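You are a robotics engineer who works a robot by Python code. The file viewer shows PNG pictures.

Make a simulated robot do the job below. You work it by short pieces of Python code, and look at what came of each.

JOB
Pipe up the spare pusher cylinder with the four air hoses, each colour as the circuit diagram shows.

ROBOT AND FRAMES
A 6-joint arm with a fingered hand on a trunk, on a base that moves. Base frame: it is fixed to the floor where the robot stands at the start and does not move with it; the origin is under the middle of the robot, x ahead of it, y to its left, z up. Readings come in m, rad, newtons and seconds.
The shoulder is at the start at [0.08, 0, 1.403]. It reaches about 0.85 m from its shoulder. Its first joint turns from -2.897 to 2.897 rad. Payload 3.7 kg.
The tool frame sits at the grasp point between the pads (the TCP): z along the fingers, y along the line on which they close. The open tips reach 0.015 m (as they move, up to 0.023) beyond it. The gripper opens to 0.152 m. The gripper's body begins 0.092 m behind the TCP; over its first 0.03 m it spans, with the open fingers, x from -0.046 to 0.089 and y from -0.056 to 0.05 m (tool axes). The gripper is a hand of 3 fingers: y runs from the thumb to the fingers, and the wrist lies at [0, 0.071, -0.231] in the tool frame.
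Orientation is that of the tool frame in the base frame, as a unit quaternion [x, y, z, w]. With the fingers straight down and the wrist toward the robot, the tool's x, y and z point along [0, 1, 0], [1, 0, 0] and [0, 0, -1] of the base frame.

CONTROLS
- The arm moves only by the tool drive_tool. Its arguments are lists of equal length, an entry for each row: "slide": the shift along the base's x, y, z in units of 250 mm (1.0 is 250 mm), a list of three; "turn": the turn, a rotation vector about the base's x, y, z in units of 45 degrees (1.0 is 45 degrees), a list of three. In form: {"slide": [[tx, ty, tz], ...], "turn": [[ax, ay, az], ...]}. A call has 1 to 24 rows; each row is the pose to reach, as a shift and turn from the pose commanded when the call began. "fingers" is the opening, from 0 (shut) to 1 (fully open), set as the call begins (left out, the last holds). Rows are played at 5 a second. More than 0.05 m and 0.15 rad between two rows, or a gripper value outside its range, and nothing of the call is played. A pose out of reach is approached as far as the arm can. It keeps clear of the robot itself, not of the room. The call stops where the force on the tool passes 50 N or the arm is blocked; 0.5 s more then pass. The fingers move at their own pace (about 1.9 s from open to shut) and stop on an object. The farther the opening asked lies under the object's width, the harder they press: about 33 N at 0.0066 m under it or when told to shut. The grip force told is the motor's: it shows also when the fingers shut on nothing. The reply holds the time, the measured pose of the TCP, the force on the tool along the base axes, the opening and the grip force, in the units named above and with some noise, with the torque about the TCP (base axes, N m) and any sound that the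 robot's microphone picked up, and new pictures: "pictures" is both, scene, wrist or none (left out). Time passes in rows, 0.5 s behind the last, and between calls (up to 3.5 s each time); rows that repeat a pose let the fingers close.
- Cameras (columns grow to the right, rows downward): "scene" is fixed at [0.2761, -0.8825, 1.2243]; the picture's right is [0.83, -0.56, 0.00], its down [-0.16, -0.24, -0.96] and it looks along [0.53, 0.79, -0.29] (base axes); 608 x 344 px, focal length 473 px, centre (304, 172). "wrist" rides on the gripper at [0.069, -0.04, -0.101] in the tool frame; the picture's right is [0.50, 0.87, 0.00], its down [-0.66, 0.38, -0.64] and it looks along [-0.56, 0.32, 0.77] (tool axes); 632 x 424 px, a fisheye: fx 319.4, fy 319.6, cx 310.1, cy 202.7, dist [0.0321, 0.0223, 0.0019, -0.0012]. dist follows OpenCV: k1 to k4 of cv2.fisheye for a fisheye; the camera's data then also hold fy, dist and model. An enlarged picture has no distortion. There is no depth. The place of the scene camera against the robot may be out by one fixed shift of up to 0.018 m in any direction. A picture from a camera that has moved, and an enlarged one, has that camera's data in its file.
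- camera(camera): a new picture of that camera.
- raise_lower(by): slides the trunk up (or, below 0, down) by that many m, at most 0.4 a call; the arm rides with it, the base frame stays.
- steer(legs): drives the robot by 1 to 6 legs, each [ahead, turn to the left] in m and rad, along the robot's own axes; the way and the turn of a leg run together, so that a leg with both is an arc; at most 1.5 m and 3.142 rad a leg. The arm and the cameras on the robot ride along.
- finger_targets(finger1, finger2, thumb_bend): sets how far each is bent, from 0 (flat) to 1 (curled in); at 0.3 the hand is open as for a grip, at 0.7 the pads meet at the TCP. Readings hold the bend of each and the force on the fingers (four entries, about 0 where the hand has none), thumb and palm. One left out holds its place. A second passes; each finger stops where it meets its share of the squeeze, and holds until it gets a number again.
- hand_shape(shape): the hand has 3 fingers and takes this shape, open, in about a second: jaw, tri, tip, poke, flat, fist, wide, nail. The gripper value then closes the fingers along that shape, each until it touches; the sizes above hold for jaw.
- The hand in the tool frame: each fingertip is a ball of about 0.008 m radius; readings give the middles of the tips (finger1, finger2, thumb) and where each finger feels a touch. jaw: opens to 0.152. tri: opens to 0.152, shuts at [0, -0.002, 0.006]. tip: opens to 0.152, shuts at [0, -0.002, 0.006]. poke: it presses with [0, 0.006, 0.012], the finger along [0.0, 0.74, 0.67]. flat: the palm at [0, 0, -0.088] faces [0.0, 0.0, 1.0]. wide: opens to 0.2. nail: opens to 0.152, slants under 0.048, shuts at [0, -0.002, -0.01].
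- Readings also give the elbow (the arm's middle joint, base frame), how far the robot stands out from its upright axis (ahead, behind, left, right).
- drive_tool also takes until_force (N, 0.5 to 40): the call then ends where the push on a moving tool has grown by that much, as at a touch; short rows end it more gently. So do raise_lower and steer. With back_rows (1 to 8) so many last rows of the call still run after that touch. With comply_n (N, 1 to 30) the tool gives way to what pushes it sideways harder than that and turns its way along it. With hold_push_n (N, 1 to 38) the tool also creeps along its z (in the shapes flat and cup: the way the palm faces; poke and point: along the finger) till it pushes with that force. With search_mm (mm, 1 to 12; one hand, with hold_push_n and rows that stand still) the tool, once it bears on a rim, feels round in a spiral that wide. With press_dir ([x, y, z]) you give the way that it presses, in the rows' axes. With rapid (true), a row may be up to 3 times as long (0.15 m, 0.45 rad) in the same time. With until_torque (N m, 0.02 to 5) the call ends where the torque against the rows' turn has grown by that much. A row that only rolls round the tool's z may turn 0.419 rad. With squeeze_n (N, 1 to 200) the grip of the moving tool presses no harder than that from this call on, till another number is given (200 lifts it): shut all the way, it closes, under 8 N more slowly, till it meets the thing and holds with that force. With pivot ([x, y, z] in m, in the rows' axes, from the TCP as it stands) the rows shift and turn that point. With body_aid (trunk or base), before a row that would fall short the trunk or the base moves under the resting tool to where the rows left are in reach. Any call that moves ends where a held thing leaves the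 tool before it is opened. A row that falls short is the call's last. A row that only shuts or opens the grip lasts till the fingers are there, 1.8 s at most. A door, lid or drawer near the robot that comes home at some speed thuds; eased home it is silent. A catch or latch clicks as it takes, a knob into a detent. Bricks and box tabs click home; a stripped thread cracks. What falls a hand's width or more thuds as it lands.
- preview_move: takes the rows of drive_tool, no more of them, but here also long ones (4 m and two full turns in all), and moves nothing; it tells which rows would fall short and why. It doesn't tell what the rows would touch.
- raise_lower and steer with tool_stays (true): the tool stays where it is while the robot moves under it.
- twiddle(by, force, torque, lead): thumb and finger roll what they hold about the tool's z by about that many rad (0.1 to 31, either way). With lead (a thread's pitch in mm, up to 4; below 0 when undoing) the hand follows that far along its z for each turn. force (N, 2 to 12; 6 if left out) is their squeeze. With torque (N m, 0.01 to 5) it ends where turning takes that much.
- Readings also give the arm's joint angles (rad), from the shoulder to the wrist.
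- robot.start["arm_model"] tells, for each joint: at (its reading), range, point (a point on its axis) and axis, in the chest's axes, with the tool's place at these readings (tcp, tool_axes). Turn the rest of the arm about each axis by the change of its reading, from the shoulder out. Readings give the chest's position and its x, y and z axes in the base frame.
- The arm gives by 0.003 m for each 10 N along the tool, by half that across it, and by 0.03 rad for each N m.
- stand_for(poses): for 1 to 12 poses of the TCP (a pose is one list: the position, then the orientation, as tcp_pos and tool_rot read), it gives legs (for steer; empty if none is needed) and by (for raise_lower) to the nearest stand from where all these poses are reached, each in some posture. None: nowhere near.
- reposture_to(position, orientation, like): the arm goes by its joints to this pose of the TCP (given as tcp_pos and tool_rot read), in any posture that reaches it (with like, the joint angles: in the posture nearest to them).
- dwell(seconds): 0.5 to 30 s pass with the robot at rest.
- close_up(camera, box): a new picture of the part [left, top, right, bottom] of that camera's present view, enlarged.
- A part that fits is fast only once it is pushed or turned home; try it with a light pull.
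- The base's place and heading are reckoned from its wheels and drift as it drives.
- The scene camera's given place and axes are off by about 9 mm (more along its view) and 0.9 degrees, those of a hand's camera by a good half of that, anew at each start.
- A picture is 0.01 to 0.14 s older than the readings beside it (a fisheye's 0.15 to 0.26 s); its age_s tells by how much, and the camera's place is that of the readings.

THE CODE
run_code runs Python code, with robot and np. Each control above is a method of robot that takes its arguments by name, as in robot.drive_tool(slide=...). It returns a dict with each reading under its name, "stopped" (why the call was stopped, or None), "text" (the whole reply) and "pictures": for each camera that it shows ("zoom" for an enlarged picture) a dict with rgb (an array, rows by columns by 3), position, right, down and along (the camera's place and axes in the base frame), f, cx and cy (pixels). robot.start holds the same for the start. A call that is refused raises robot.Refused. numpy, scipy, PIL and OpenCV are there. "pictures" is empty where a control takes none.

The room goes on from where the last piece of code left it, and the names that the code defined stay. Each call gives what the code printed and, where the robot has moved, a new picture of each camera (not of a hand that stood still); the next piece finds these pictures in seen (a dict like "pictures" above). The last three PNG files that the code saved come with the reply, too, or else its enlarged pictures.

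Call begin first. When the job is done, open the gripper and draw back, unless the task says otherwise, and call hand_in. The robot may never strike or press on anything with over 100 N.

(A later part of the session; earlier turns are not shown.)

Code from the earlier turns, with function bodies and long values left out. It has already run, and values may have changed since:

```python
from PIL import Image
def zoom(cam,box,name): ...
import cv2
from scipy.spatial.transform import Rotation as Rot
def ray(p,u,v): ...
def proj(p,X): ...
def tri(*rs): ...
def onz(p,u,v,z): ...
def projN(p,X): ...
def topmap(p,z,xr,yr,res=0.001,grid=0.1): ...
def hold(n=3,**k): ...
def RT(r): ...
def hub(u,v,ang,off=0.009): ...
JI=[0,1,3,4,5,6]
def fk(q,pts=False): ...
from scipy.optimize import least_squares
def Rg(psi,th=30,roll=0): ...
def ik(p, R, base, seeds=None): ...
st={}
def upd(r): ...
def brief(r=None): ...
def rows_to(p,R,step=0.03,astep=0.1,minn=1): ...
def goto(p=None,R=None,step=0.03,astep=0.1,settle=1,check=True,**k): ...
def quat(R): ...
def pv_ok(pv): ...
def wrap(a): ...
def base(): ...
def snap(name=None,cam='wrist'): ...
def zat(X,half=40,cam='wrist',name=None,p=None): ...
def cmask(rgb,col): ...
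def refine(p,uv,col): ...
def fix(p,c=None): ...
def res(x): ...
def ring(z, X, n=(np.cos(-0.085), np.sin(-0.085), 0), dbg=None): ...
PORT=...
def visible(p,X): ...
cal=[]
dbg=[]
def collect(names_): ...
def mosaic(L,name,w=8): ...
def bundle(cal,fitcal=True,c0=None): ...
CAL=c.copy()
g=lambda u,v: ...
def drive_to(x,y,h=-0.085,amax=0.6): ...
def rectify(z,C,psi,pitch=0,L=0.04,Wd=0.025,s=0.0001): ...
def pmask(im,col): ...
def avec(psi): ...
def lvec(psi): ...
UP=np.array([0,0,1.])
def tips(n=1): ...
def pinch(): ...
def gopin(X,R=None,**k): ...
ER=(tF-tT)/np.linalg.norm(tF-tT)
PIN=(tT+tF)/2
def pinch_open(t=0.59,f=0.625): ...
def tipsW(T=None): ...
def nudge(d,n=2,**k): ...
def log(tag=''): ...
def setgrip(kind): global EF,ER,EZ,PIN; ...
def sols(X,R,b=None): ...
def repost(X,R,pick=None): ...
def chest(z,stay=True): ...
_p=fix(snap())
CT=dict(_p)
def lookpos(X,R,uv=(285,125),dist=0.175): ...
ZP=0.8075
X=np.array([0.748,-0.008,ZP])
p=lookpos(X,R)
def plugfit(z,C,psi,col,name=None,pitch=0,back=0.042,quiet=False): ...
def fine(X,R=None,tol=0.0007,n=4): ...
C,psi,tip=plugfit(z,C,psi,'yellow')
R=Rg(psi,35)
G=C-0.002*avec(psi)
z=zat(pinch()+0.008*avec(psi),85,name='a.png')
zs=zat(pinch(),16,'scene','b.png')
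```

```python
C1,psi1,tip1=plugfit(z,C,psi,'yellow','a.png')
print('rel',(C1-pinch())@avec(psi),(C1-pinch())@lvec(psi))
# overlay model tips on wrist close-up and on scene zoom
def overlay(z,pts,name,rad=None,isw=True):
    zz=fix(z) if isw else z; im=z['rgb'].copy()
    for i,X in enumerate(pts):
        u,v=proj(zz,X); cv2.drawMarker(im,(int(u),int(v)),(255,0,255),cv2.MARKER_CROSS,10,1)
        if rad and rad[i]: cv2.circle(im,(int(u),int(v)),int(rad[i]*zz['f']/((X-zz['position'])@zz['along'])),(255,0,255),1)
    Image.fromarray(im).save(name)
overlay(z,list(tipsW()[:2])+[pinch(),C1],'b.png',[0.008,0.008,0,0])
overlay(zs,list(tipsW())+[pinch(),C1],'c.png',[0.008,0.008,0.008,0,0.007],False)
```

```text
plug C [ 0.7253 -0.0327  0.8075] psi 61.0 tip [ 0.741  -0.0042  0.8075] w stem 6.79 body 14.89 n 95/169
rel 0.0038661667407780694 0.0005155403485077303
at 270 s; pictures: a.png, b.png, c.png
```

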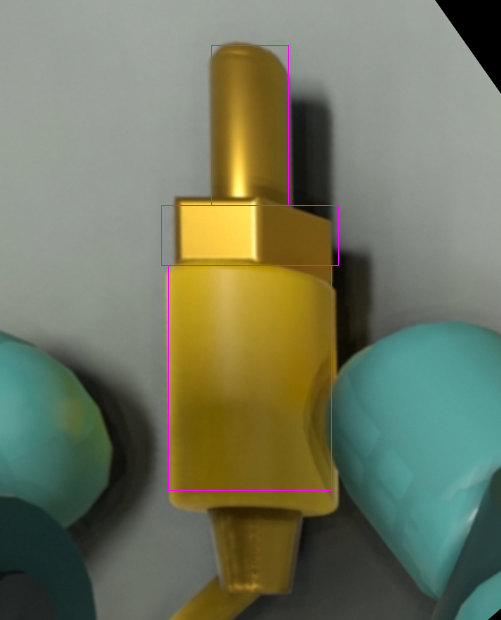

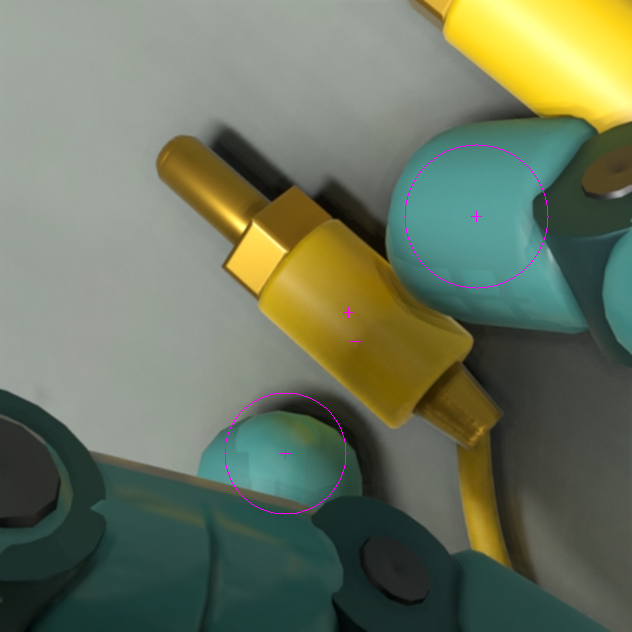

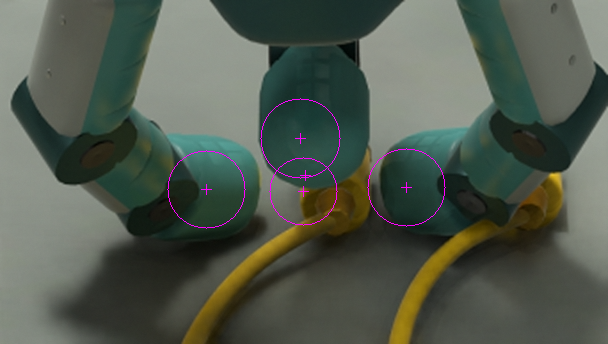

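```python
X=pinch()-0.0033*lvec(psi)+0.002*avec(psi)+UP*0.001
print(fine(X,R)); 
upd(robot.finger_targets(finger1=0.64,finger2=0.64)); tips(); log()
r=goto(st['p']-UP*0.008,step=0.001,until_force=1.0,settle=0,check=False); log()
za=zat(pinch(),16,'scene')
upd(hold(1,squeeze_n=5))
upd(robot.finger_targets(finger1=0.70,finger2=0.70)); log(); tips(2); log(); print(st['r']['gripper_force'],st['r']['bend'])
zb=zat(pinch(),16,'scene'); Image.fromarray(np.vstack([za['rgb'],zb['rgb']])).save('b.png')
z=zat(pinch()+0.008*avec(psi),85,name='a.png')
```

```text
STOPPED stopped in row 3: the held thing left the tool; the commanded pose is now the measured one
[ 0.0006 -0.0001  0.0006]
 pin [ 0.7271 -0.0362  0.813 ] F [-0.27, 0.47, 0.07] f1 [0.0172 0.0095 0.0062] f2 [-0.0169  0.0101  0.0056] th [ 0.      0.0284 -0.0396] ff [0.0, 0.1] 0.0 Wz [0.8119 0.812  0.8385] 
 pin [ 0.727  -0.0356  0.8111] F [0.5, -0.2, 0.4] f1 [0.0172 0.0095 0.0062] f2 [-0.0169  0.0101  0.0056] th [ 0.      0.0284 -0.0396] ff [0.3, 0.3] 0.0 Wz [0.81   0.8101 0.8367] 
 pin [ 0.7268 -0.0356  0.8108] F [0.09, -0.07, 0.12] f1 [0.0137 0.0079 0.0064] f2 [-0.0144  0.0075  0.0075] th [ 0.      0.0284 -0.0396] ff [0.9, 1.2] 0.0 Wz [0.8104 0.8098 0.8364] [[0.0068, 0.0086, 0.0084], [-0.0075, 0.0089, 0.0077], None]
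 pin [ 0.7268 -0.0356  0.8108] F [-0.13, -0.23, 0.58] f1 [0.0137 0.0079 0.0064] f2 [-0.0144  0.0075  0.0075] th [ 0.0001  0.029  -0.0411] ff [1.0, 1.2] 0.0 Wz [0.8104 0.8098 0.8373] [[0.0069, 0.0088, 0.0081], [-0.0065, 0.0089, 0.0089], None]
0.9 [0.66, 0.66, 1.0]
at 279 s; pictures: scene, wrist, b.png, a.png
```

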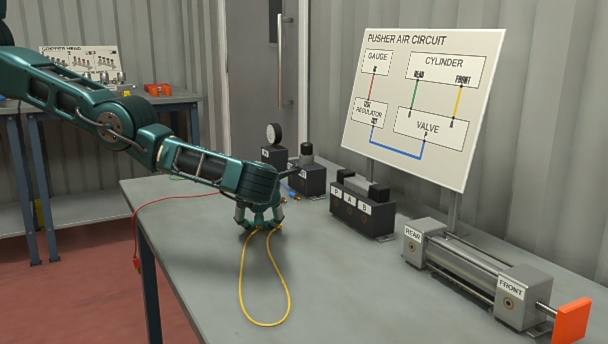

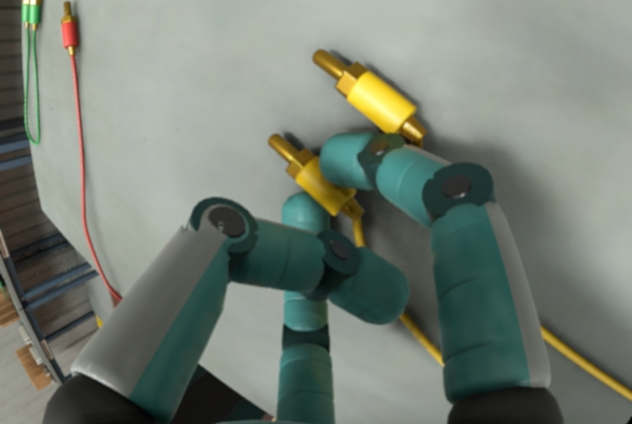

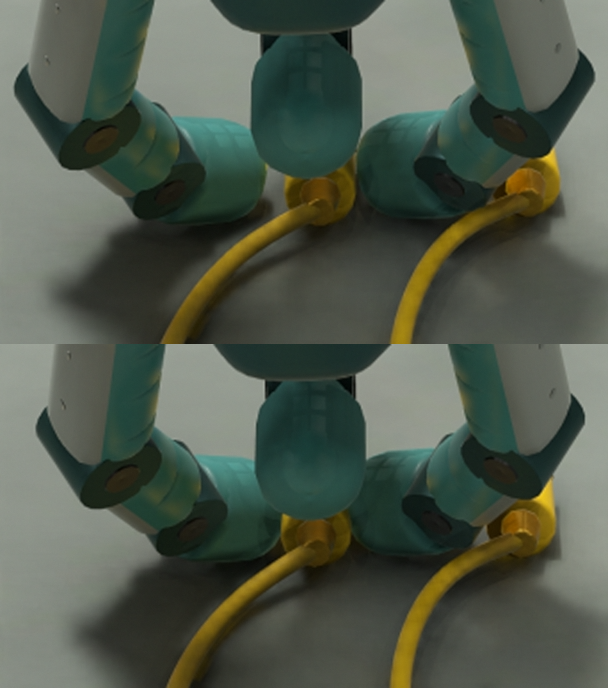

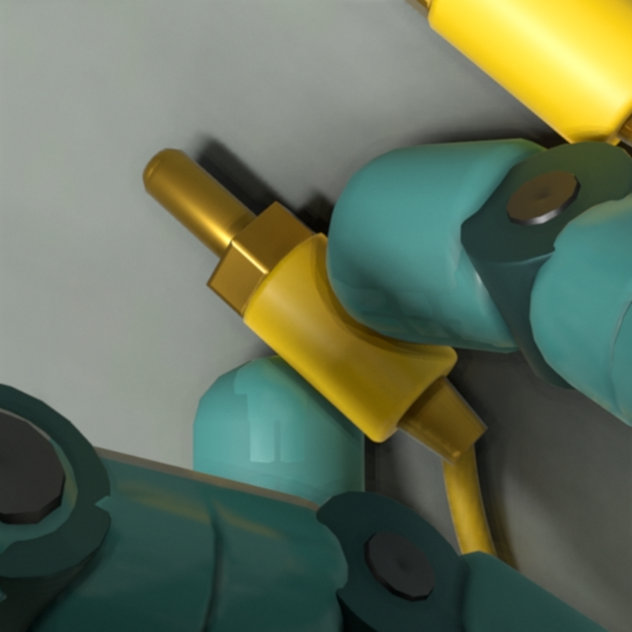

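```python
def squeeze(sq,t=0.70):
    upd(hold(1,squeeze_n=sq)); upd(robot.finger_targets(finger1=t,finger2=t)); tips(); log('sq%g'%sq)
squeeze(12)
nudge([0,0,0.006],3); log('lift')
ims=[zat(pinch(),16,'scene')['rgb']]
squeeze(20); ims.append(zat(pinch(),16,'scene')['rgb'])
squeeze(30); ims.append(zat(pinch(),16,'scene')['rgb'])
Image.fromarray(np.vstack(ims)).save('b.png')
z=zat(pinch()+0.008*avec(psi),85,name='a.png')
```

```text
sq12 pin [ 0.7267 -0.0358  0.8122] F [-0.13, -1.1, 2.43] f1 [0.0134 0.0075 0.0091] f2 [-0.0132  0.0082  0.0085] th [ 0.0009  0.0294 -0.041 ] ff [3.6, 2.8] 0.1 Wz [0.8098 0.8099 0.8383] [[0.0066, 0.0082, 0.0095], [-0.0066, 0.0094, 0.0098], None]
lift pin [ 0.726  -0.035   0.8162] F [0.05, -0.08, 0.21] f1 [0.0134 0.0075 0.0091] f2 [-0.0132  0.0082  0.0085] th [-0.0003  0.0289 -0.0399] ff [2.3, 2.1] 0.0 Wz [0.8138 0.814  0.8417] [[0.006, 0.0092, 0.01], [-0.008, 0.0086, 0.0097], None]
sq20 pin [ 0.7262 -0.0351  0.8163] F [0.22, 0.17, -0.49] f1 [0.0117 0.0069 0.0078] f2 [-0.0125  0.0077  0.0094] th [-0.0003  0.0286 -0.0396] ff [5.4, 5.1] 0.0 Wz [0.8153 0.8136 0.8416] [[0.0065, 0.0069, 0.0096], [-0.007, 0.0095, 0.0102], None]
sq30 pin [ 0.7262 -0.0351  0.8163] F [-0.07, -0.08, -0.05] f1 [0.0064 0.0026 0.0058] f2 [-0.0174  0.0099  0.0102] th [-0.0001  0.0288 -0.0386] ff [9.8, 10.2] 0.0 Wz [0.8195 0.8117 0.8407] [[0.0011, 0.0068, 0.0123], [-0.0119, 0.0093, 0.0105], None]
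at 286 s; pictures: scene, wrist, b.png, a.png
```

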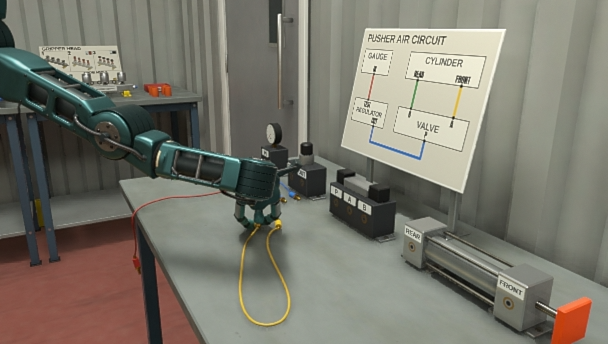

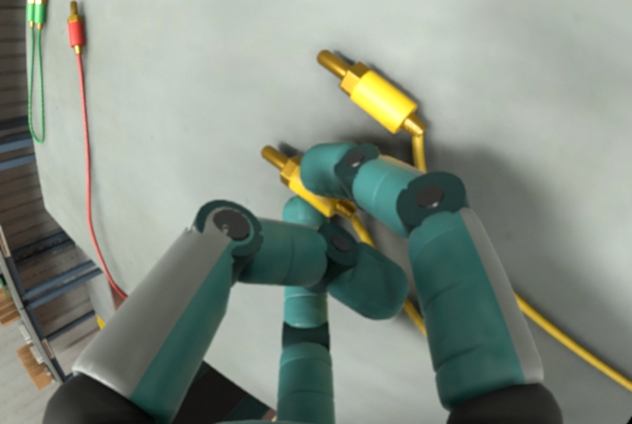

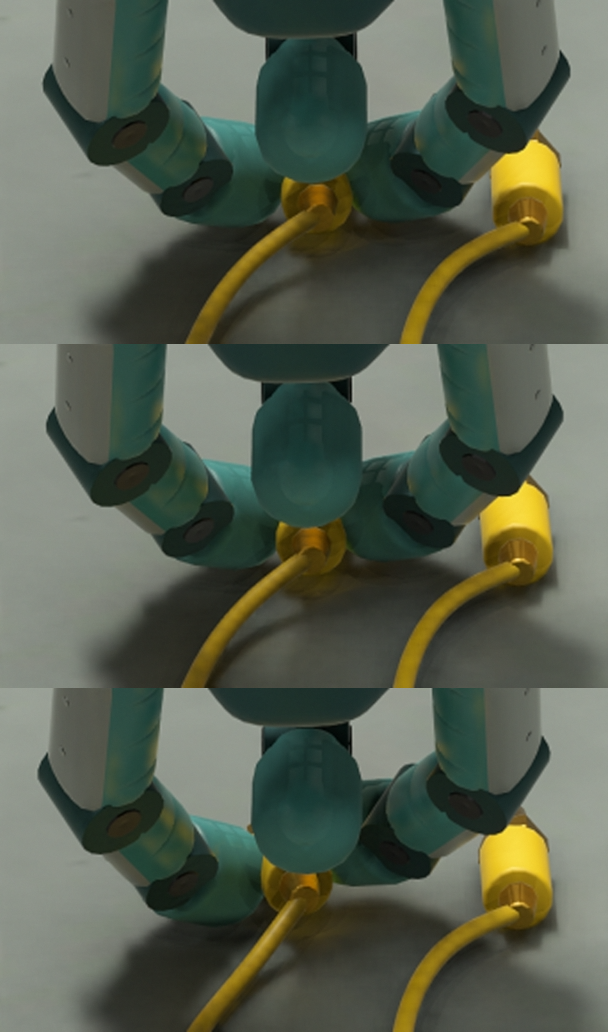

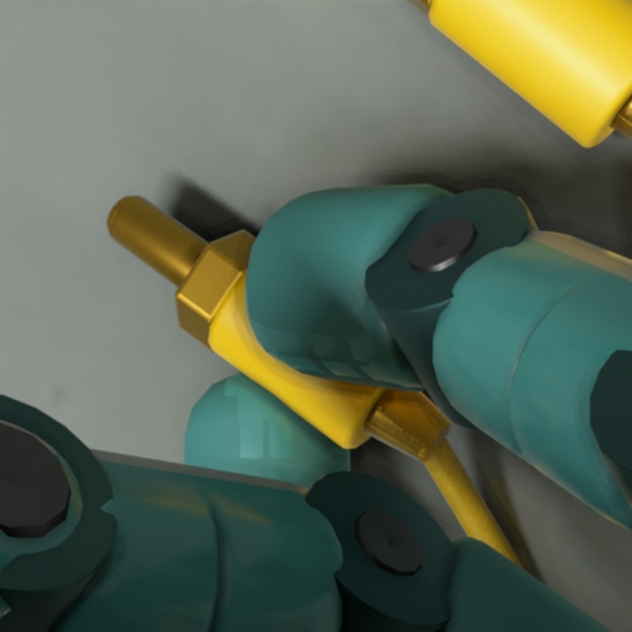

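```python
upd(hold(1,squeeze_n=20))
for t in (0.69,0.682,0.676):
    upd(robot.finger_targets(finger1=t,finger2=t)); tips(); log(t)
zs=zat(pinch(),16,'scene','b.png')
z=zat(pinch()+0.008*avec(psi),85,name='a.png')
```

```text
0.69 pin [ 0.7262 -0.0351  0.8163] F [0.28, 0.31, -0.17] f1 [0.01   0.0055 0.0068] f2 [-0.0129  0.0081  0.0073] th [ 0.0002  0.0297 -0.0407] ff [6.6, 6.8] 0.0 Wz [0.817  0.8151 0.8419] [[0.0039, 0.008, 0.0094], [-0.0082, 0.0078, 0.0086], None]
0.682 pin [ 0.7273 -0.0362  0.8211] F [0.95, 0.86, 8.08] f1 [0.0102 0.0064 0.0062] f2 [-0.0102  0.0062  0.0055] th [-0.0004  0.0294 -0.0432] ff [0.1, 8.6] 0.0 Wz [0.8218 0.8224 0.8488] [None, [-0.0055, 0.0088, 0.0139], None]
0.676 pin [ 0.7263 -0.0356  0.8176] F [-0.09, -0.35, -0.09] f1 [0.0116 0.0068 0.0055] f2 [-0.0125  0.006   0.0058] th [ 0.0003  0.0289 -0.0396] ff [0.0, 0.1] 0.0 Wz [0.8186 0.8188 0.8428]
at 292 s; pictures: scene, wrist, b.png, a.png
```

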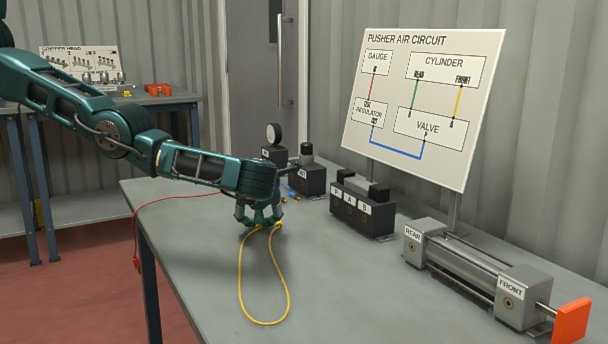

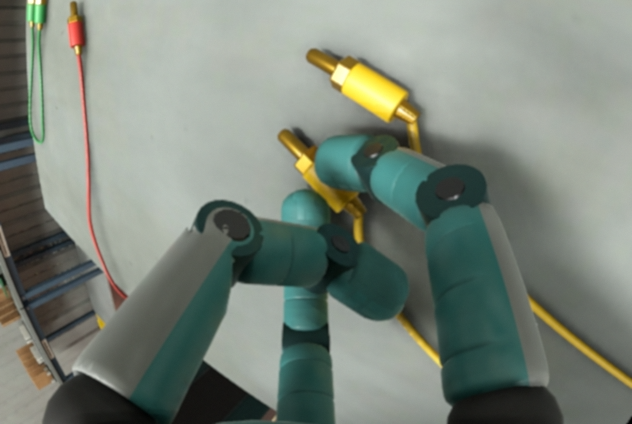

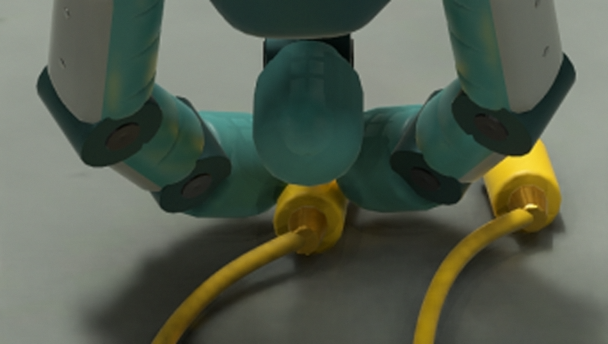

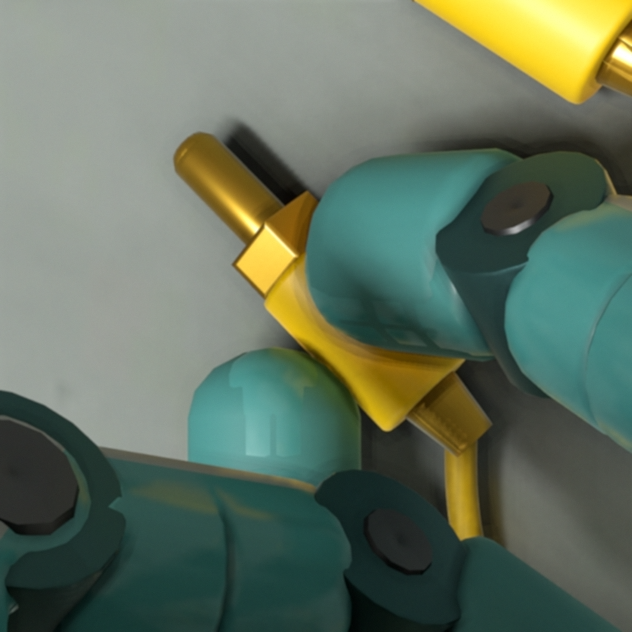

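```python
LAT=-0.0033  # lateral correction of the camera's plug estimate (to the right)
upd(robot.finger_targets(finger1=0.62,finger2=0.62)); tips(); log()
z=zat(pinch()+0.008*avec(psi),85); C,psi,tip=plugfit(z,C1,psi,'yellow','a.png')
def approach(C,psi,col,th=35,gb=0.002):
    R=Rg(psi,th); G=C-gb*avec(psi)+LAT*lvec(psi); G[2]=0.8165
    fine(G,R); tips()
    z=zat(pinch()+0.008*avec(psi),85); C,psi,tip=plugfit(z,C,psi,col)
    R=Rg(psi,th); G=C-gb*avec(psi)+LAT*lvec(psi); G[2]=0.8145
    print('err',fine(G,R))
    upd(robot.finger_targets(finger1=0.637,finger2=0.637))
    r=goto(st['p']-UP*0.007,step=0.0007,until_force=1.2,settle=0,check=False); log('touch'); print(r['text'].split('\n')[-1])
    return C,psi
C,psi=approach(C,psi,'yellow')
za=zat(pinch(),16,'scene')
squeeze(5)
zg=zat(pinch()+0.008*avec(psi),85); Cg,psig,tipg=plugfit(zg,C,psi,'yellow','a.png'); Tg=tipsW(); mid=(Tg[0]+Tg[1])/2
print('rel to tips: axial %.4f lateral %.4f'%((Cg-mid)@avec(psi),(Cg-mid)@lvec(psi)))
squeeze(14); zb=zat(pinch(),16,'scene')
nudge([0,0,0.008],3); log('lift'); zc=zat(pinch(),16,'scene')
z1=zat(pinch()+0.008*avec(psi),85)
upd(robot.dwell(seconds=20)); log('20s'); zd=zat(pinch(),16,'scene'); z2=zat(pinch()+0.008*avec(psi),85)
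Image.fromarray(np.vstack([np.hstack([za['rgb'],zb['rgb']]),np.hstack([zc['rgb'],zd['rgb']])])).save('b.png')
Image.fromarray(np.hstack([z1['rgb'],z2['rgb']])).save('c.png')
```

```text
pin [ 0.7264 -0.0357  0.8176] F [0.28, 0.13, -0.21] f1 [0.0199 0.012  0.006 ] f2 [-0.0206  0.0125  0.0067] th [ 0.0002  0.0301 -0.0397] ff [0.1, 0.0] 0.0 Wz [0.8152 0.8143 0.8422] 
plug C [ 0.7252 -0.0306  0.8075] psi 56.9 tip [ 0.7429 -0.0033  0.8075] w stem 6.82 body 15.38 n 95/97
plug C [ 0.7249 -0.0306  0.8075] psi 56.8 tip [ 0.7427 -0.0034  0.8075] w stem 6.61 body 14.62 n 95/134
err [-0.0012  0.0004  0.0018]
STOPPED stopped in row 4: the force on the tool changed by as much as was asked; the commanded pose now lies on the row's line, as far along as the tool got
touch pin [ 0.7259 -0.0343  0.8118] F [1.1, 0.2, 0.4] f1 [0.0187 0.0114 0.0062] f2 [-0.0197  0.0111  0.0066] th [ 0.0002  0.0301 -0.0397] ff [0.0, 0.3] 0.0 Wz [0.8096 0.8094 0.8361] 
stopped in row 4: the force on the tool changed by as much as was asked; the commanded pose now lies on the row's line, as far along as the tool got
sq5 pin [ 0.7265 -0.0348  0.8126] F [-0.06, -0.12, 0.35] f1 [0.0133 0.0082 0.0061] f2 [-0.0138  0.0079  0.0061] th [ 0.0002  0.0301 -0.0397] ff [1.1, 1.1] 0.0 Wz [0.8123 0.8124 0.8369] [[0.0072, 0.0088, 0.01], [-0.0069, 0.0089, 0.0078], None]
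plug C [ 0.7268 -0.0293  0.8075] psi 57.0 tip [ 0.7444 -0.0021  0.8075] w stem 6.70 body 14.52 n 95/11
rel to tips: axial 0.0031 lateral 0.0025
sq14 pin [ 0.727  -0.0367  0.8133] F [-0.51, -1.17, 2.42] f1 [0.0135 0.007  0.0077] f2 [-0.0127  0.0079  0.008 ] th [ 0.0002  0.0301 -0.0397] ff [3.5, 3.0] 0.0 Wz [0.8124 0.8116 0.8376] [[0.0066, 0.0092, 0.01], [-0.0078, 0.0088, 0.0083], None]
lift pin [ 0.7261 -0.0352  0.8195] F [0.51, -0.03, -0.1] f1 [0.0135 0.007  0.0077] f2 [-0.0143  0.008   0.0077] th [ 0.0002  0.0301 -0.0397] ff [2.1, 2.1] 0.1 Wz [0.8186 0.818  0.8438] [[0.0067, 0.01, 0.01], [-0.0066, 0.0093, 0.0103], None]
20s pin [ 0.7262 -0.0353  0.8196] F [-0.07, -0.07, -0.23] f1 [0.0135 0.007  0.0077] f2 [-0.0143  0.008   0.0077] th [ 0.0002  0.0301 -0.0397] ff [2.1, 2.2] 0.0 Wz [0.8187 0.8181 0.8439] [[0.0059, 0.0087, 0.0093], [-0.0071, 0.0089, 0.0102], None]
at 327 s; pictures: scene, wrist, a.png, b.png, c.png
```

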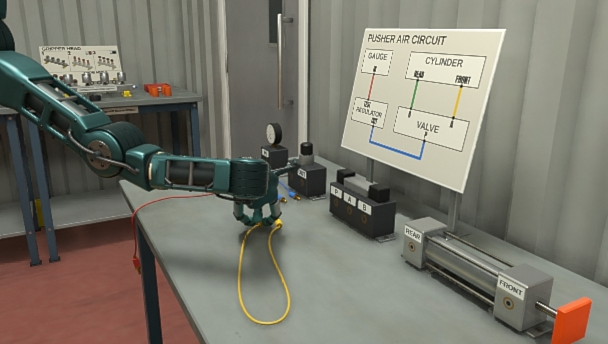

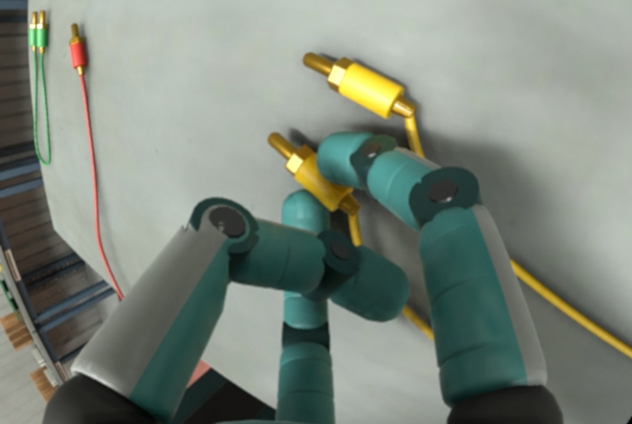

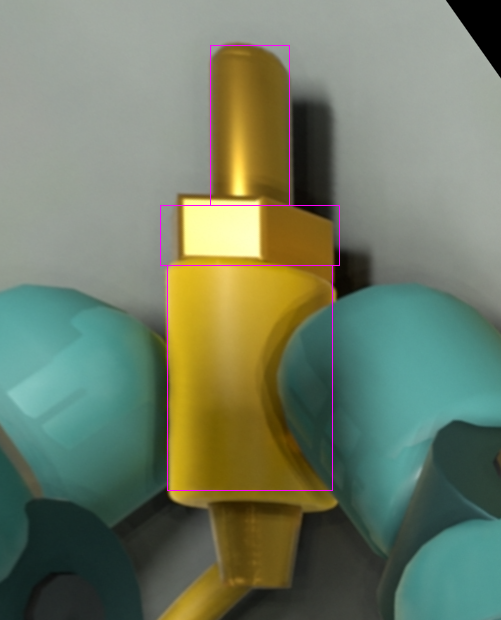

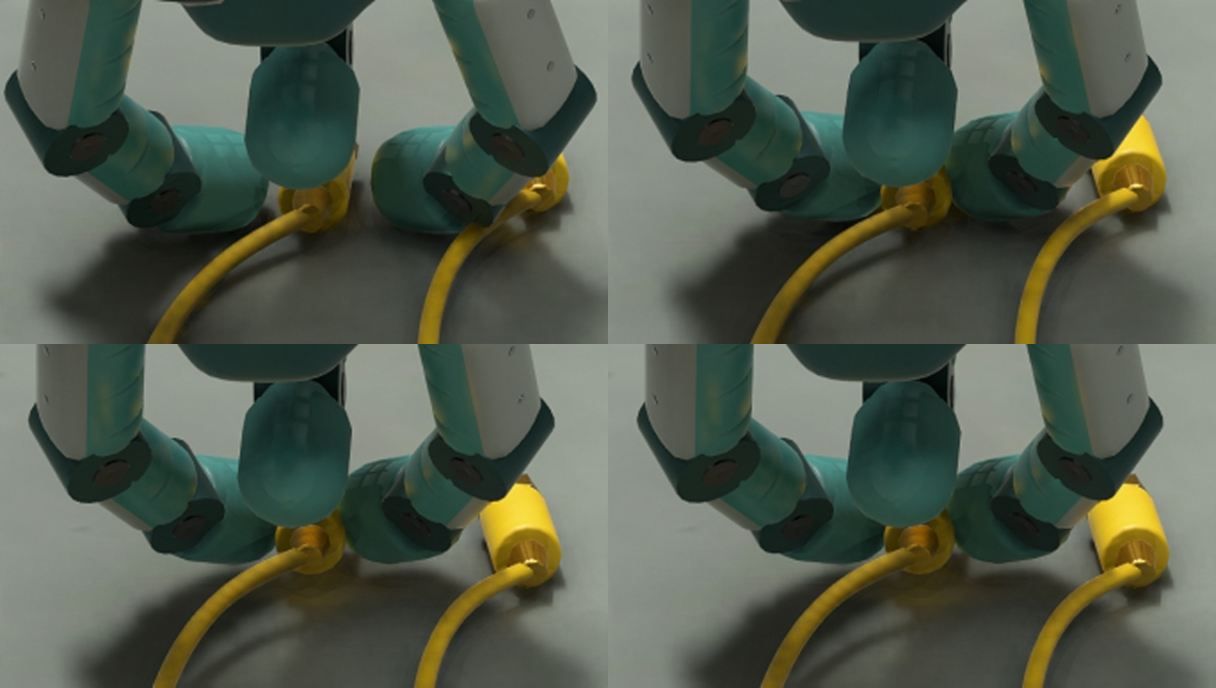

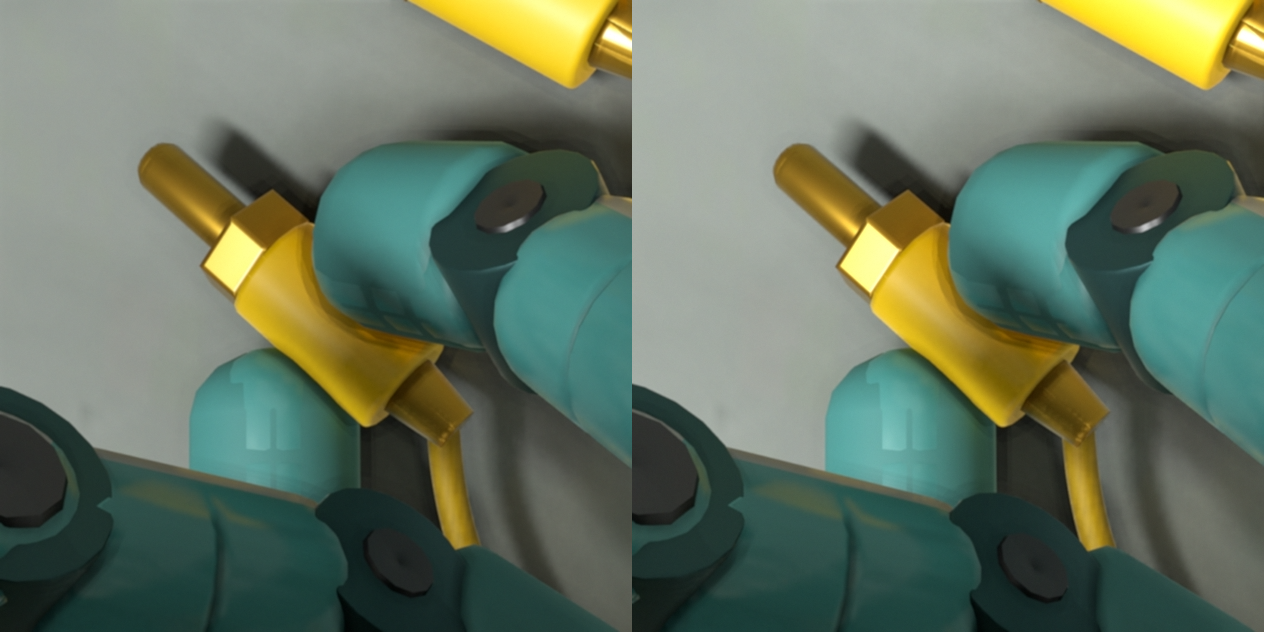

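```python
gopin(pinch()+UP*0.04,step=0.015)
R=Rg(-5,35); X=np.array([0.80,-0.125,0.875]); print([np.round(x,2) for x in sols(X,R)],[np.round(x,2) for x in sols([0.87,-0.13,0.844],R)])
gopin(X,R,step=0.015,astep=0.07); tips(); log(); brief()
```

```text
[array([ 0.69,  0.66,  1.39,  0.82, -1.  ,  2.41])] [array([ 0.61,  0.84,  0.92,  0.94, -0.75,  2.18]), array([ 0.61,  0.84,  0.92, -2.2 ,  0.75, -0.96])]
 pin [ 0.8005 -0.1246  0.8749] F [-0.03, -0.19, 0.13] f1 [0.0135 0.007  0.0077] f2 [-0.0143  0.008   0.0077] th [ 0.0002  0.0301 -0.0397] ff [2.0, 2.1] 0.0 Wz [0.8739 0.8734 0.8995] [[0.0058, 0.0097, 0.01], [-0.0068, 0.0082, 0.0092], None]
t 332.8 p [0.8051, -0.125, 0.8843] F [-0.03, -0.19, 0.13] q [0.693, 0.661, 0.0, 1.393, 0.826, -1.004, 2.405] bend [0.66, 0.65, 1.0] ff [2.0, 2.1, 0.0, 0.0, 0.0, 0.0] stop None {}
at 333 s; pictures: scene, wrist
```

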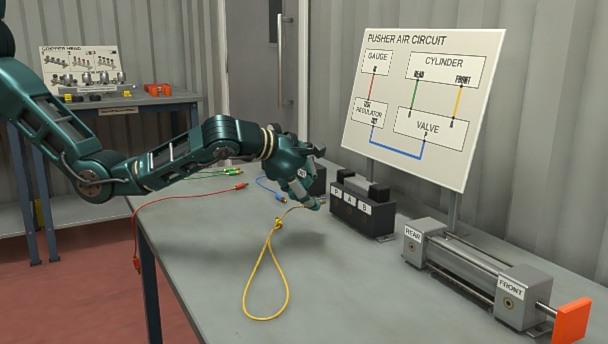

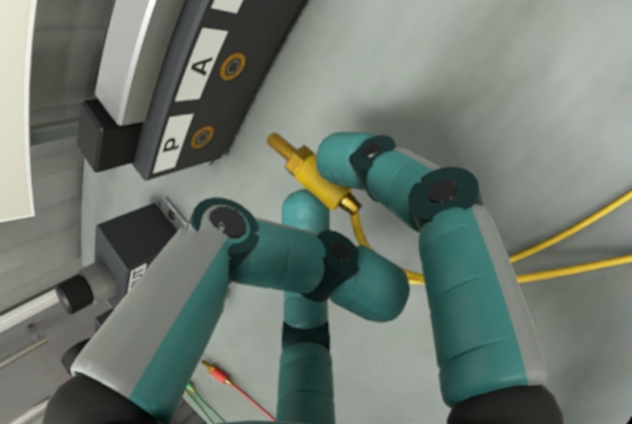

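```python
cal0=list(cal)
PORT.update(A=np.array([0.889,-0.133,0.8446]),B=np.array([0.884,-0.188,0.8446]))
def visible(p,X):
    u,v=proj(fix(p),X)
    if not(16<u<616 and 14<v<400): return False
    s=p['rgb'][max(0,int(v)-14):int(v)+15,max(0,int(u)-14):int(u)+15].astype(float)
    teal=(s[...,1]>s[...,0]*1.4)&(s[...,2]>s[...,0]*1.3)&(s[...,1]>50)&(s[...,2]<s[...,1]*1.15)
    return teal.mean()<0.01 and v<195
def collect(names_):
    p=snap()
    for n in names_:
        if visible(p,PORT[n]):
            z=zat(PORT[n],34,p=fix(p)); uv,rad,e=ring(fix(z),PORT[n],dbg=dbg)
            if e<2.5 and 0.0085<rad<0.0102: cal.append((n,z,uv,rad,e))
            else: print('rej',n,rad,e)
cal=[];dbg=[]
collect(['P','A','B'])
for X,ps,th in [([0.80,-0.17,0.86],-5,35),([0.79,-0.16,0.92],-5,45),([0.80,-0.10,0.90],-20,45),([0.81,-0.10,0.85],-5,35),([0.83,-0.13,0.848],-5,35)]:
    gopin(X,Rg(ps,th),step=0.015,astep=0.07); upd(robot.dwell(seconds=0.7)); collect(['P','A','B'])
mosaic(dbg,'a.png'); log()
c,Xs=bundle(cal,False); print(Xs)
```

```text
pin [ 0.8285 -0.128   0.8483] F [-0.06, -0.12, -0.01] f1 [0.0128 0.007  0.0076] f2 [-0.0138  0.0073  0.0085] th [-0.0006  0.0299 -0.0391] ff [2.0, 1.9] 0.0 Wz [0.8475 0.8465 0.8727] [[0.0058, 0.0089, 0.0095], [-0.007, 0.0087, 0.0109], None]
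rms mm 0.4641879245299517 cal [0. 0. 0. 0. 0. 0.] sd [0.0142 0.0142 0.0142 0.0256 0.0256 0.0256 0.0011 0.0005 0.0012]
[1.11 0.9  1.03 0.93 0.76 1.01 0.93 0.4  0.16 0.82 0.89 0.3  0.49]
{'A': array([ 0.897 , -0.132 ,  0.8418]), 'B': array([ 0.8883, -0.1882,  0.8466]), 'P': array([ 0.9006, -0.0778,  0.8428])}
at 344 s; pictures: scene, wrist, a.png
```

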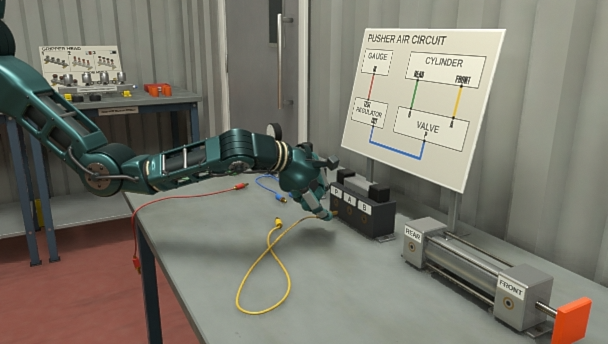

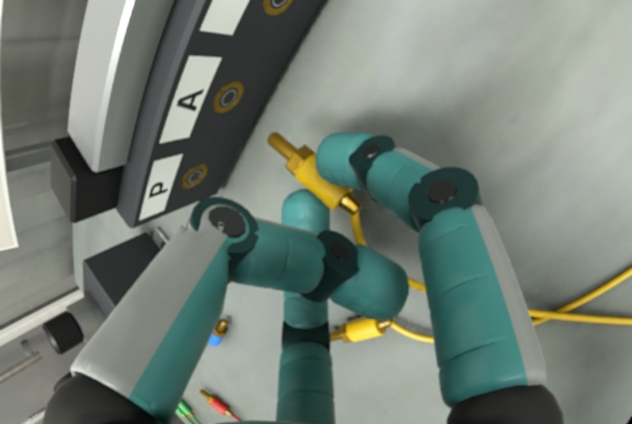

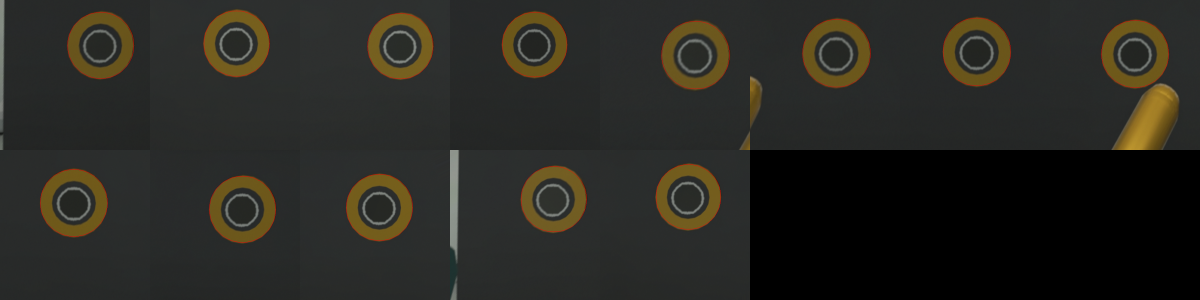

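```python
def prep(calL,Xd,suf):
    out=[]
    for n,z,uv,rad,e in calL:
        uv,rad,e=ring(fix(z),Xd[n]); o_,d=ray(fix(z),*uv); nn=avec(-4.9); t=((Xd[n]-o_)@nn)/(d@nn)
        out.append((n+suf,z,uv,rad/t))
    return out
D=prep(cal0,PORT,'0')+prep(cal,Xs,'1')
Xi={**{k+'0':PORT[k] for k in ['IN','TEST','OUT','P']},**{k+'1':v for k,v in Xs.items()}}
uvp=[proj(fix(zg),Cg+s*avec(psig)) for s in (-0.003,)]
def bundle2(D,Xi,wp=1.0):
    nm=sorted(Xi)
    def res(x):
        c=x[:6]; X=dict(zip(nm,x[7:].reshape(-1,3))); out=[];o2=[]
        for n,z,uv,ang in D:
            o_,d=ray(fix(z,c),*uv); v=X[n]-o_; out.append(np.cross(v,d)*1000); o2.append((np.linalg.norm(v)-x[6]/ang)*1000*0.3)
        Pp=onz(fix(zg,c),*uvp[0],0.8075)
        ex=[wp*((Pp-mid)@lvec(psig))*1000]+[3000*(X['P1'][2]-X['A1'][2]),3000*(X['B1'][2]-X['A1'][2]),3000*(X['TEST0'][2]-X['OUT0'][2])]
        return np.r_[np.concatenate(out),o2,ex,x[:3]/0.005*0.4,x[3:6]/0.009*0.4]
    o=least_squares(res,np.r_[CAL,0.0095,np.concatenate([Xi[n] for n in nm])],x_scale=0.001)
    n=len(D); print('cal',o.x[:7],'ray rms',np.sqrt(np.mean(o.fun[:3*n]**2)*3),'depth rms',np.std(o.fun[3*n:4*n])/0.3,'ex',o.fun[4*n:4*n+4])
    print(np.linalg.norm(o.fun[:3*n].reshape(-1,3),axis=1).round(1))
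    return o.x[:7],dict(zip(nm,o.x[7:].reshape(-1,3)))
for wp in (0,2):
    c7,XX=bundle2(D,Xi,wp); print(XX)
```

```text
cal [0.0018 0.0036 0.0037 0.0111 0.0034 0.0079 0.0095] ray rms 0.6729015926241638 depth rms 1.519984160401526 ex [ 0.      0.0232  0.0342 -0.028 ]
[1.1 0.7 0.4 0.4 0.9 1.3 0.5 0.2 0.5 0.8 0.6 0.7 0.2 0.4 0.4 0.3 0.3 0.2 0.5 0.3 1.1 0.9 1.1 0.8 0.3 0.5 0.7 0.4 0.4 1.  1.2 0.4 0.5]
{'A1': array([ 0.8963, -0.1335,  0.8422]), 'B1': array([ 0.8916, -0.1883,  0.8423]), 'IN0': array([0.9375, 0.3119, 0.8401]), 'OUT0': array([0.9145, 0.0826, 0.841 ]), 'P0': array([ 0.8976, -0.0796,  0.8428]), 'P1': array([ 0.9008, -0.0788,  0.8422]), 'TEST0': array([0.9203, 0.1422, 0.841 ])}
cal [0.0022 0.0031 0.0036 0.0105 0.0028 0.0075 0.0095] ray rms 0.6822503724120071 depth rms 1.494272657680201 ex [ 0.1102  0.0289  0.0303 -0.0249]
[1.  0.6 0.4 0.5 0.9 1.3 0.5 0.2 0.5 0.9 0.7 0.7 0.2 0.4 0.5 0.4 0.3 0.1 0.5 0.3 1.1 0.9 1.1 0.8 0.3 0.5 0.7 0.4 0.4 1.  1.2 0.4 0.5]
{'A1': array([ 0.8963, -0.1339,  0.842 ]), 'B1': array([ 0.8917, -0.1887,  0.842 ]), 'IN0': array([0.9377, 0.3117, 0.8402]), 'OUT0': array([0.9148, 0.0824, 0.8411]), 'P0': array([ 0.898 , -0.0799,  0.8428]), 'P1': array([ 0.9008, -0.0791,  0.842 ]), 'TEST0': array([0.9206, 0.142 , 0.8411])}
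at 344 s; pictures: none, as the robot has not moved
```

```python
CAL=c7[:6].copy(); LAT=0.0
PORT.update(P=XX['P1'],A=XX['A1'],B=XX['B1'])
_p=fix(snap()); CT=dict(_p); CT['position']=st['R'].T@(_p['position']-st['p'])
for k in ['right','down','along']: CT[k]=st['R'].T@_p[k]
def heading(): 
    r=st['R']@ER; return np.degrees(np.arctan2(r[0],-r[1]))
def held(col,dz=-0.0055,name=None,quiet=False):
    ps=heading(); z=zat(pinch()+0.008*avec(ps),85); C=pinch()+0.003*avec(ps)+UP*dz
    C,psi,tip=plugfit(z,C,ps,col,name,quiet=quiet)
    if not quiet: print(' rel pinch: C ax %.4f lat %.4f tip lat %.4f yaw %.1f'%((C-pinch())@avec(ps),(C-pinch())@lvec(ps),(tip-pinch())@lvec(ps),psi-ps))
    return C,psi,tip,z
PH=-4.8
C,psi,tip,z=held('yellow',name='a.png')
gopin(pinch()+(PORT['A']-0.008*avec(PH)-tip),step=0.008); tips()
C,psi,tip,z=held('yellow'); Image.fromarray(z['rgb']).save('b.png')
print(tip-PORT['A']); zs=zat(PORT['A']-0.015*avec(PH),16,'scene','c.png')
```

```text
plug C [ 0.8324 -0.1296  0.8428] psi -2.2 tip [ 0.8649 -0.1308  0.8428] w stem 6.58 body 0.00 n 95/0
 rel pinch: C ax 0.0040 lat -0.0012 tip lat 0.0003 yaw 2.7
plug C [ 0.8575 -0.1325  0.842 ] psi -2.0 tip [ 0.89   -0.1337  0.842 ] w stem 6.87 body 0.00 n 95/0
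 rel pinch: C ax 0.0049 lat 0.0002 tip lat 0.0018 yaw 2.8
[-0.0063  0.0002  0.    ]
at 345 s; pictures: scene, wrist, a.png, b.png, c.png
```

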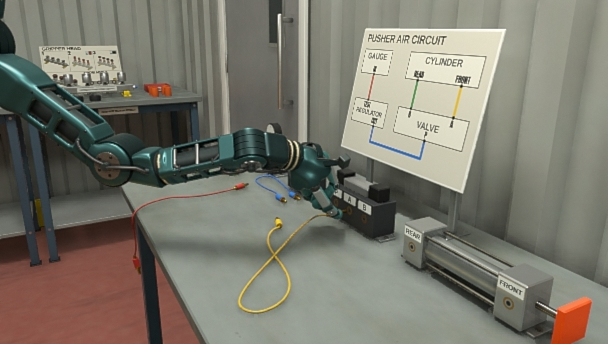

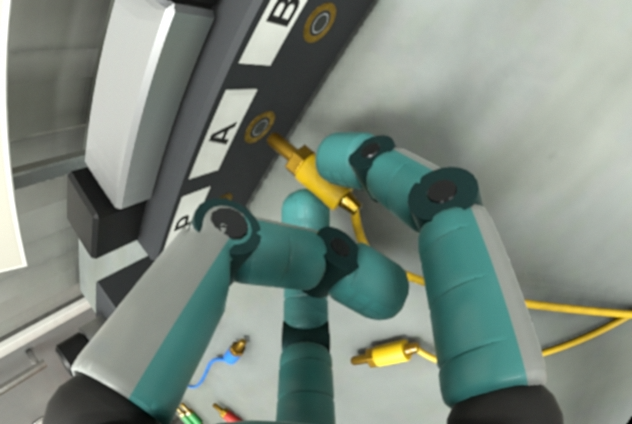

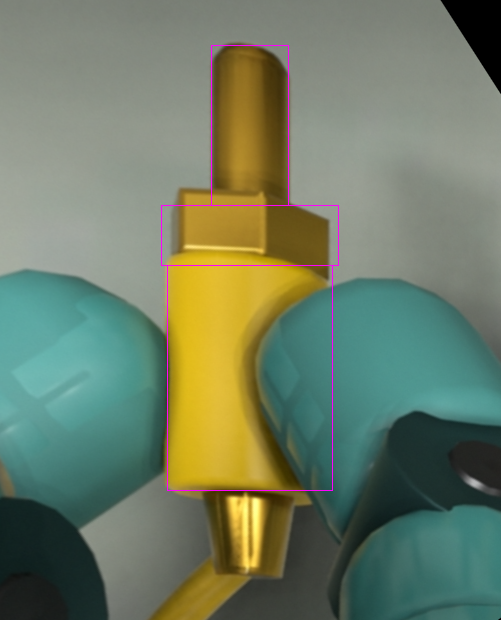

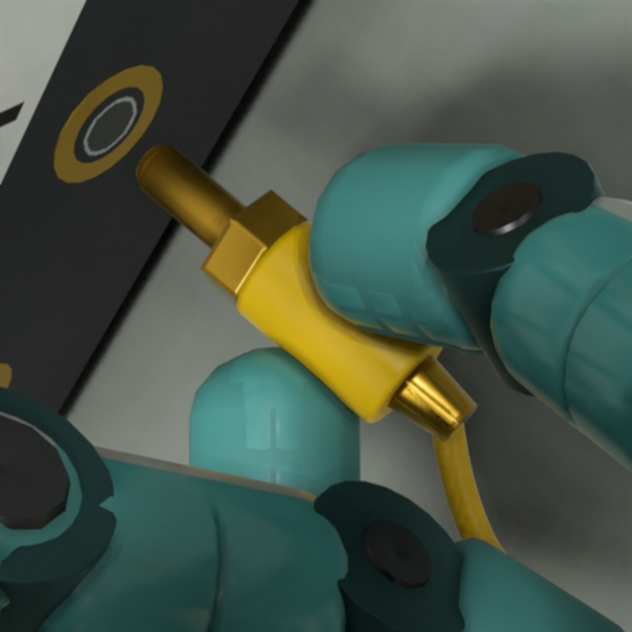

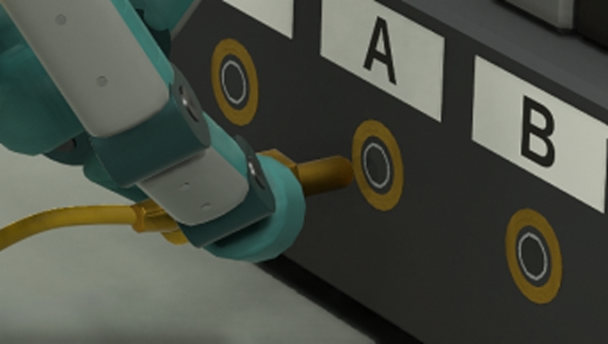

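```python
def push(d,f,step=0.001):
    r=goto(st['p']+d*avec(PH),step=step,until_force=f,settle=0,check=False)
    ex=[l for l in r['text'].split('\n') if any(w in l.lower() for w in ('sound','click','heard','thud','microph'))]
    if ex: print(ex)
    return r
p0=pinch()
push(0.013,3); tips(); log(); print('adv',(pinch()-p0)@avec(PH))
z=zat(pinch()+0.015*avec(PH),85,name='a.png'); zs=zat(PORT['A']-0.015*avec(PH),16,'scene','b.png')
```

```text
pin [ 0.8676 -0.1318  0.8489] F [-0.38, 0.34, 0.15] f1 [0.0099 0.0064 0.0091] f2 [-0.0108  0.0061  0.008 ] th [ 0.      0.0288 -0.0406] ff [1.5, 1.5] 0.0 Wz [0.8472 0.8482 0.8752] [[0.0053, 0.0086, 0.0165], [-0.0068, 0.0098, 0.0167], None]
adv 0.014905553967076421
at 349 s; pictures: scene, wrist, a.png, b.png
```

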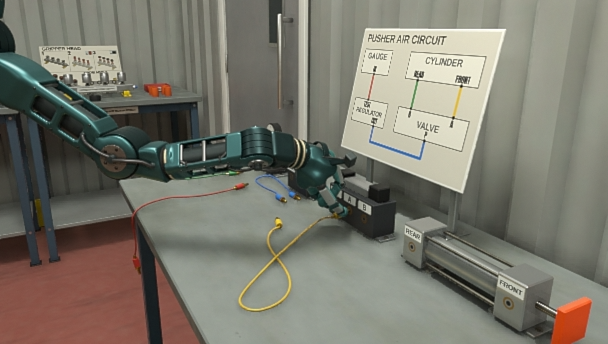

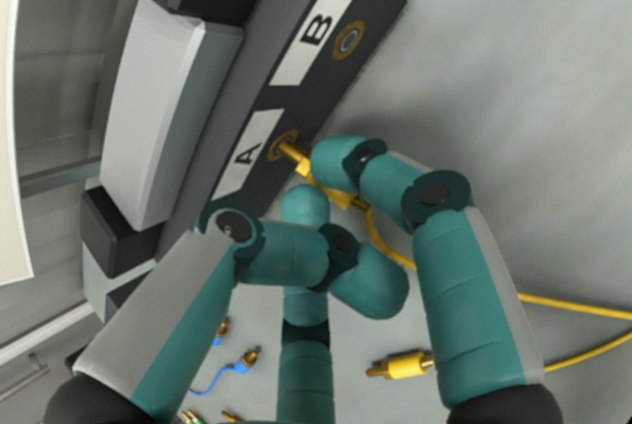

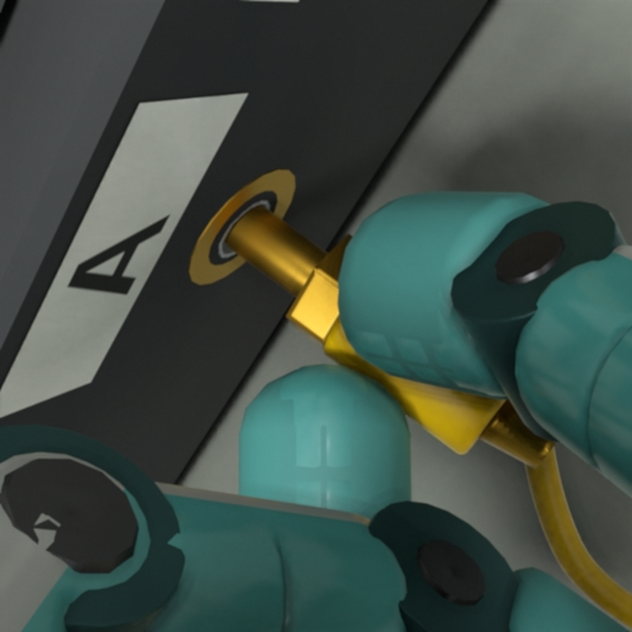

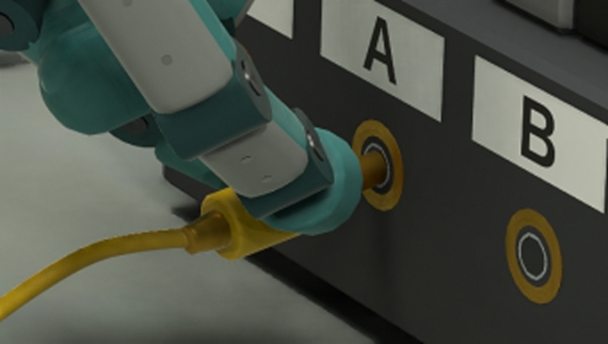

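```python
upd(hold(1,squeeze_n=12))
r=upd(robot.finger_targets(finger1=0.62,finger2=0.62)); print(r['text'].split('\n')[-3:]); tips(2); log()
z=zat(pinch()+0.015*avec(PH),85,name='a.png'); zs=zat(PORT['A']-0.025*avec(PH),22,'scene','b.png')
```

```text
['stands out: [0.724, 0.268, 0.304, 0.406]', 'chest position: [0.1896, 0.2396, 1.19]', 'chest axes: [[0.9961, -0.0879, 0.0], [0.0879, 0.9961, 0.0001], [0.0, -0.0001, 1.0]]']
 pin [ 0.8679 -0.1318  0.8485] F [-0.19, -0.24, -0.27] f1 [0.0195 0.0118 0.0057] f2 [-0.0201  0.0114  0.0072] th [ 0.0008  0.0286 -0.0402] ff [0.0, 0.0] 0.0 Wz [0.8466 0.8454 0.8745]
at 352 s; pictures: scene, wrist, a.png, b.png
```

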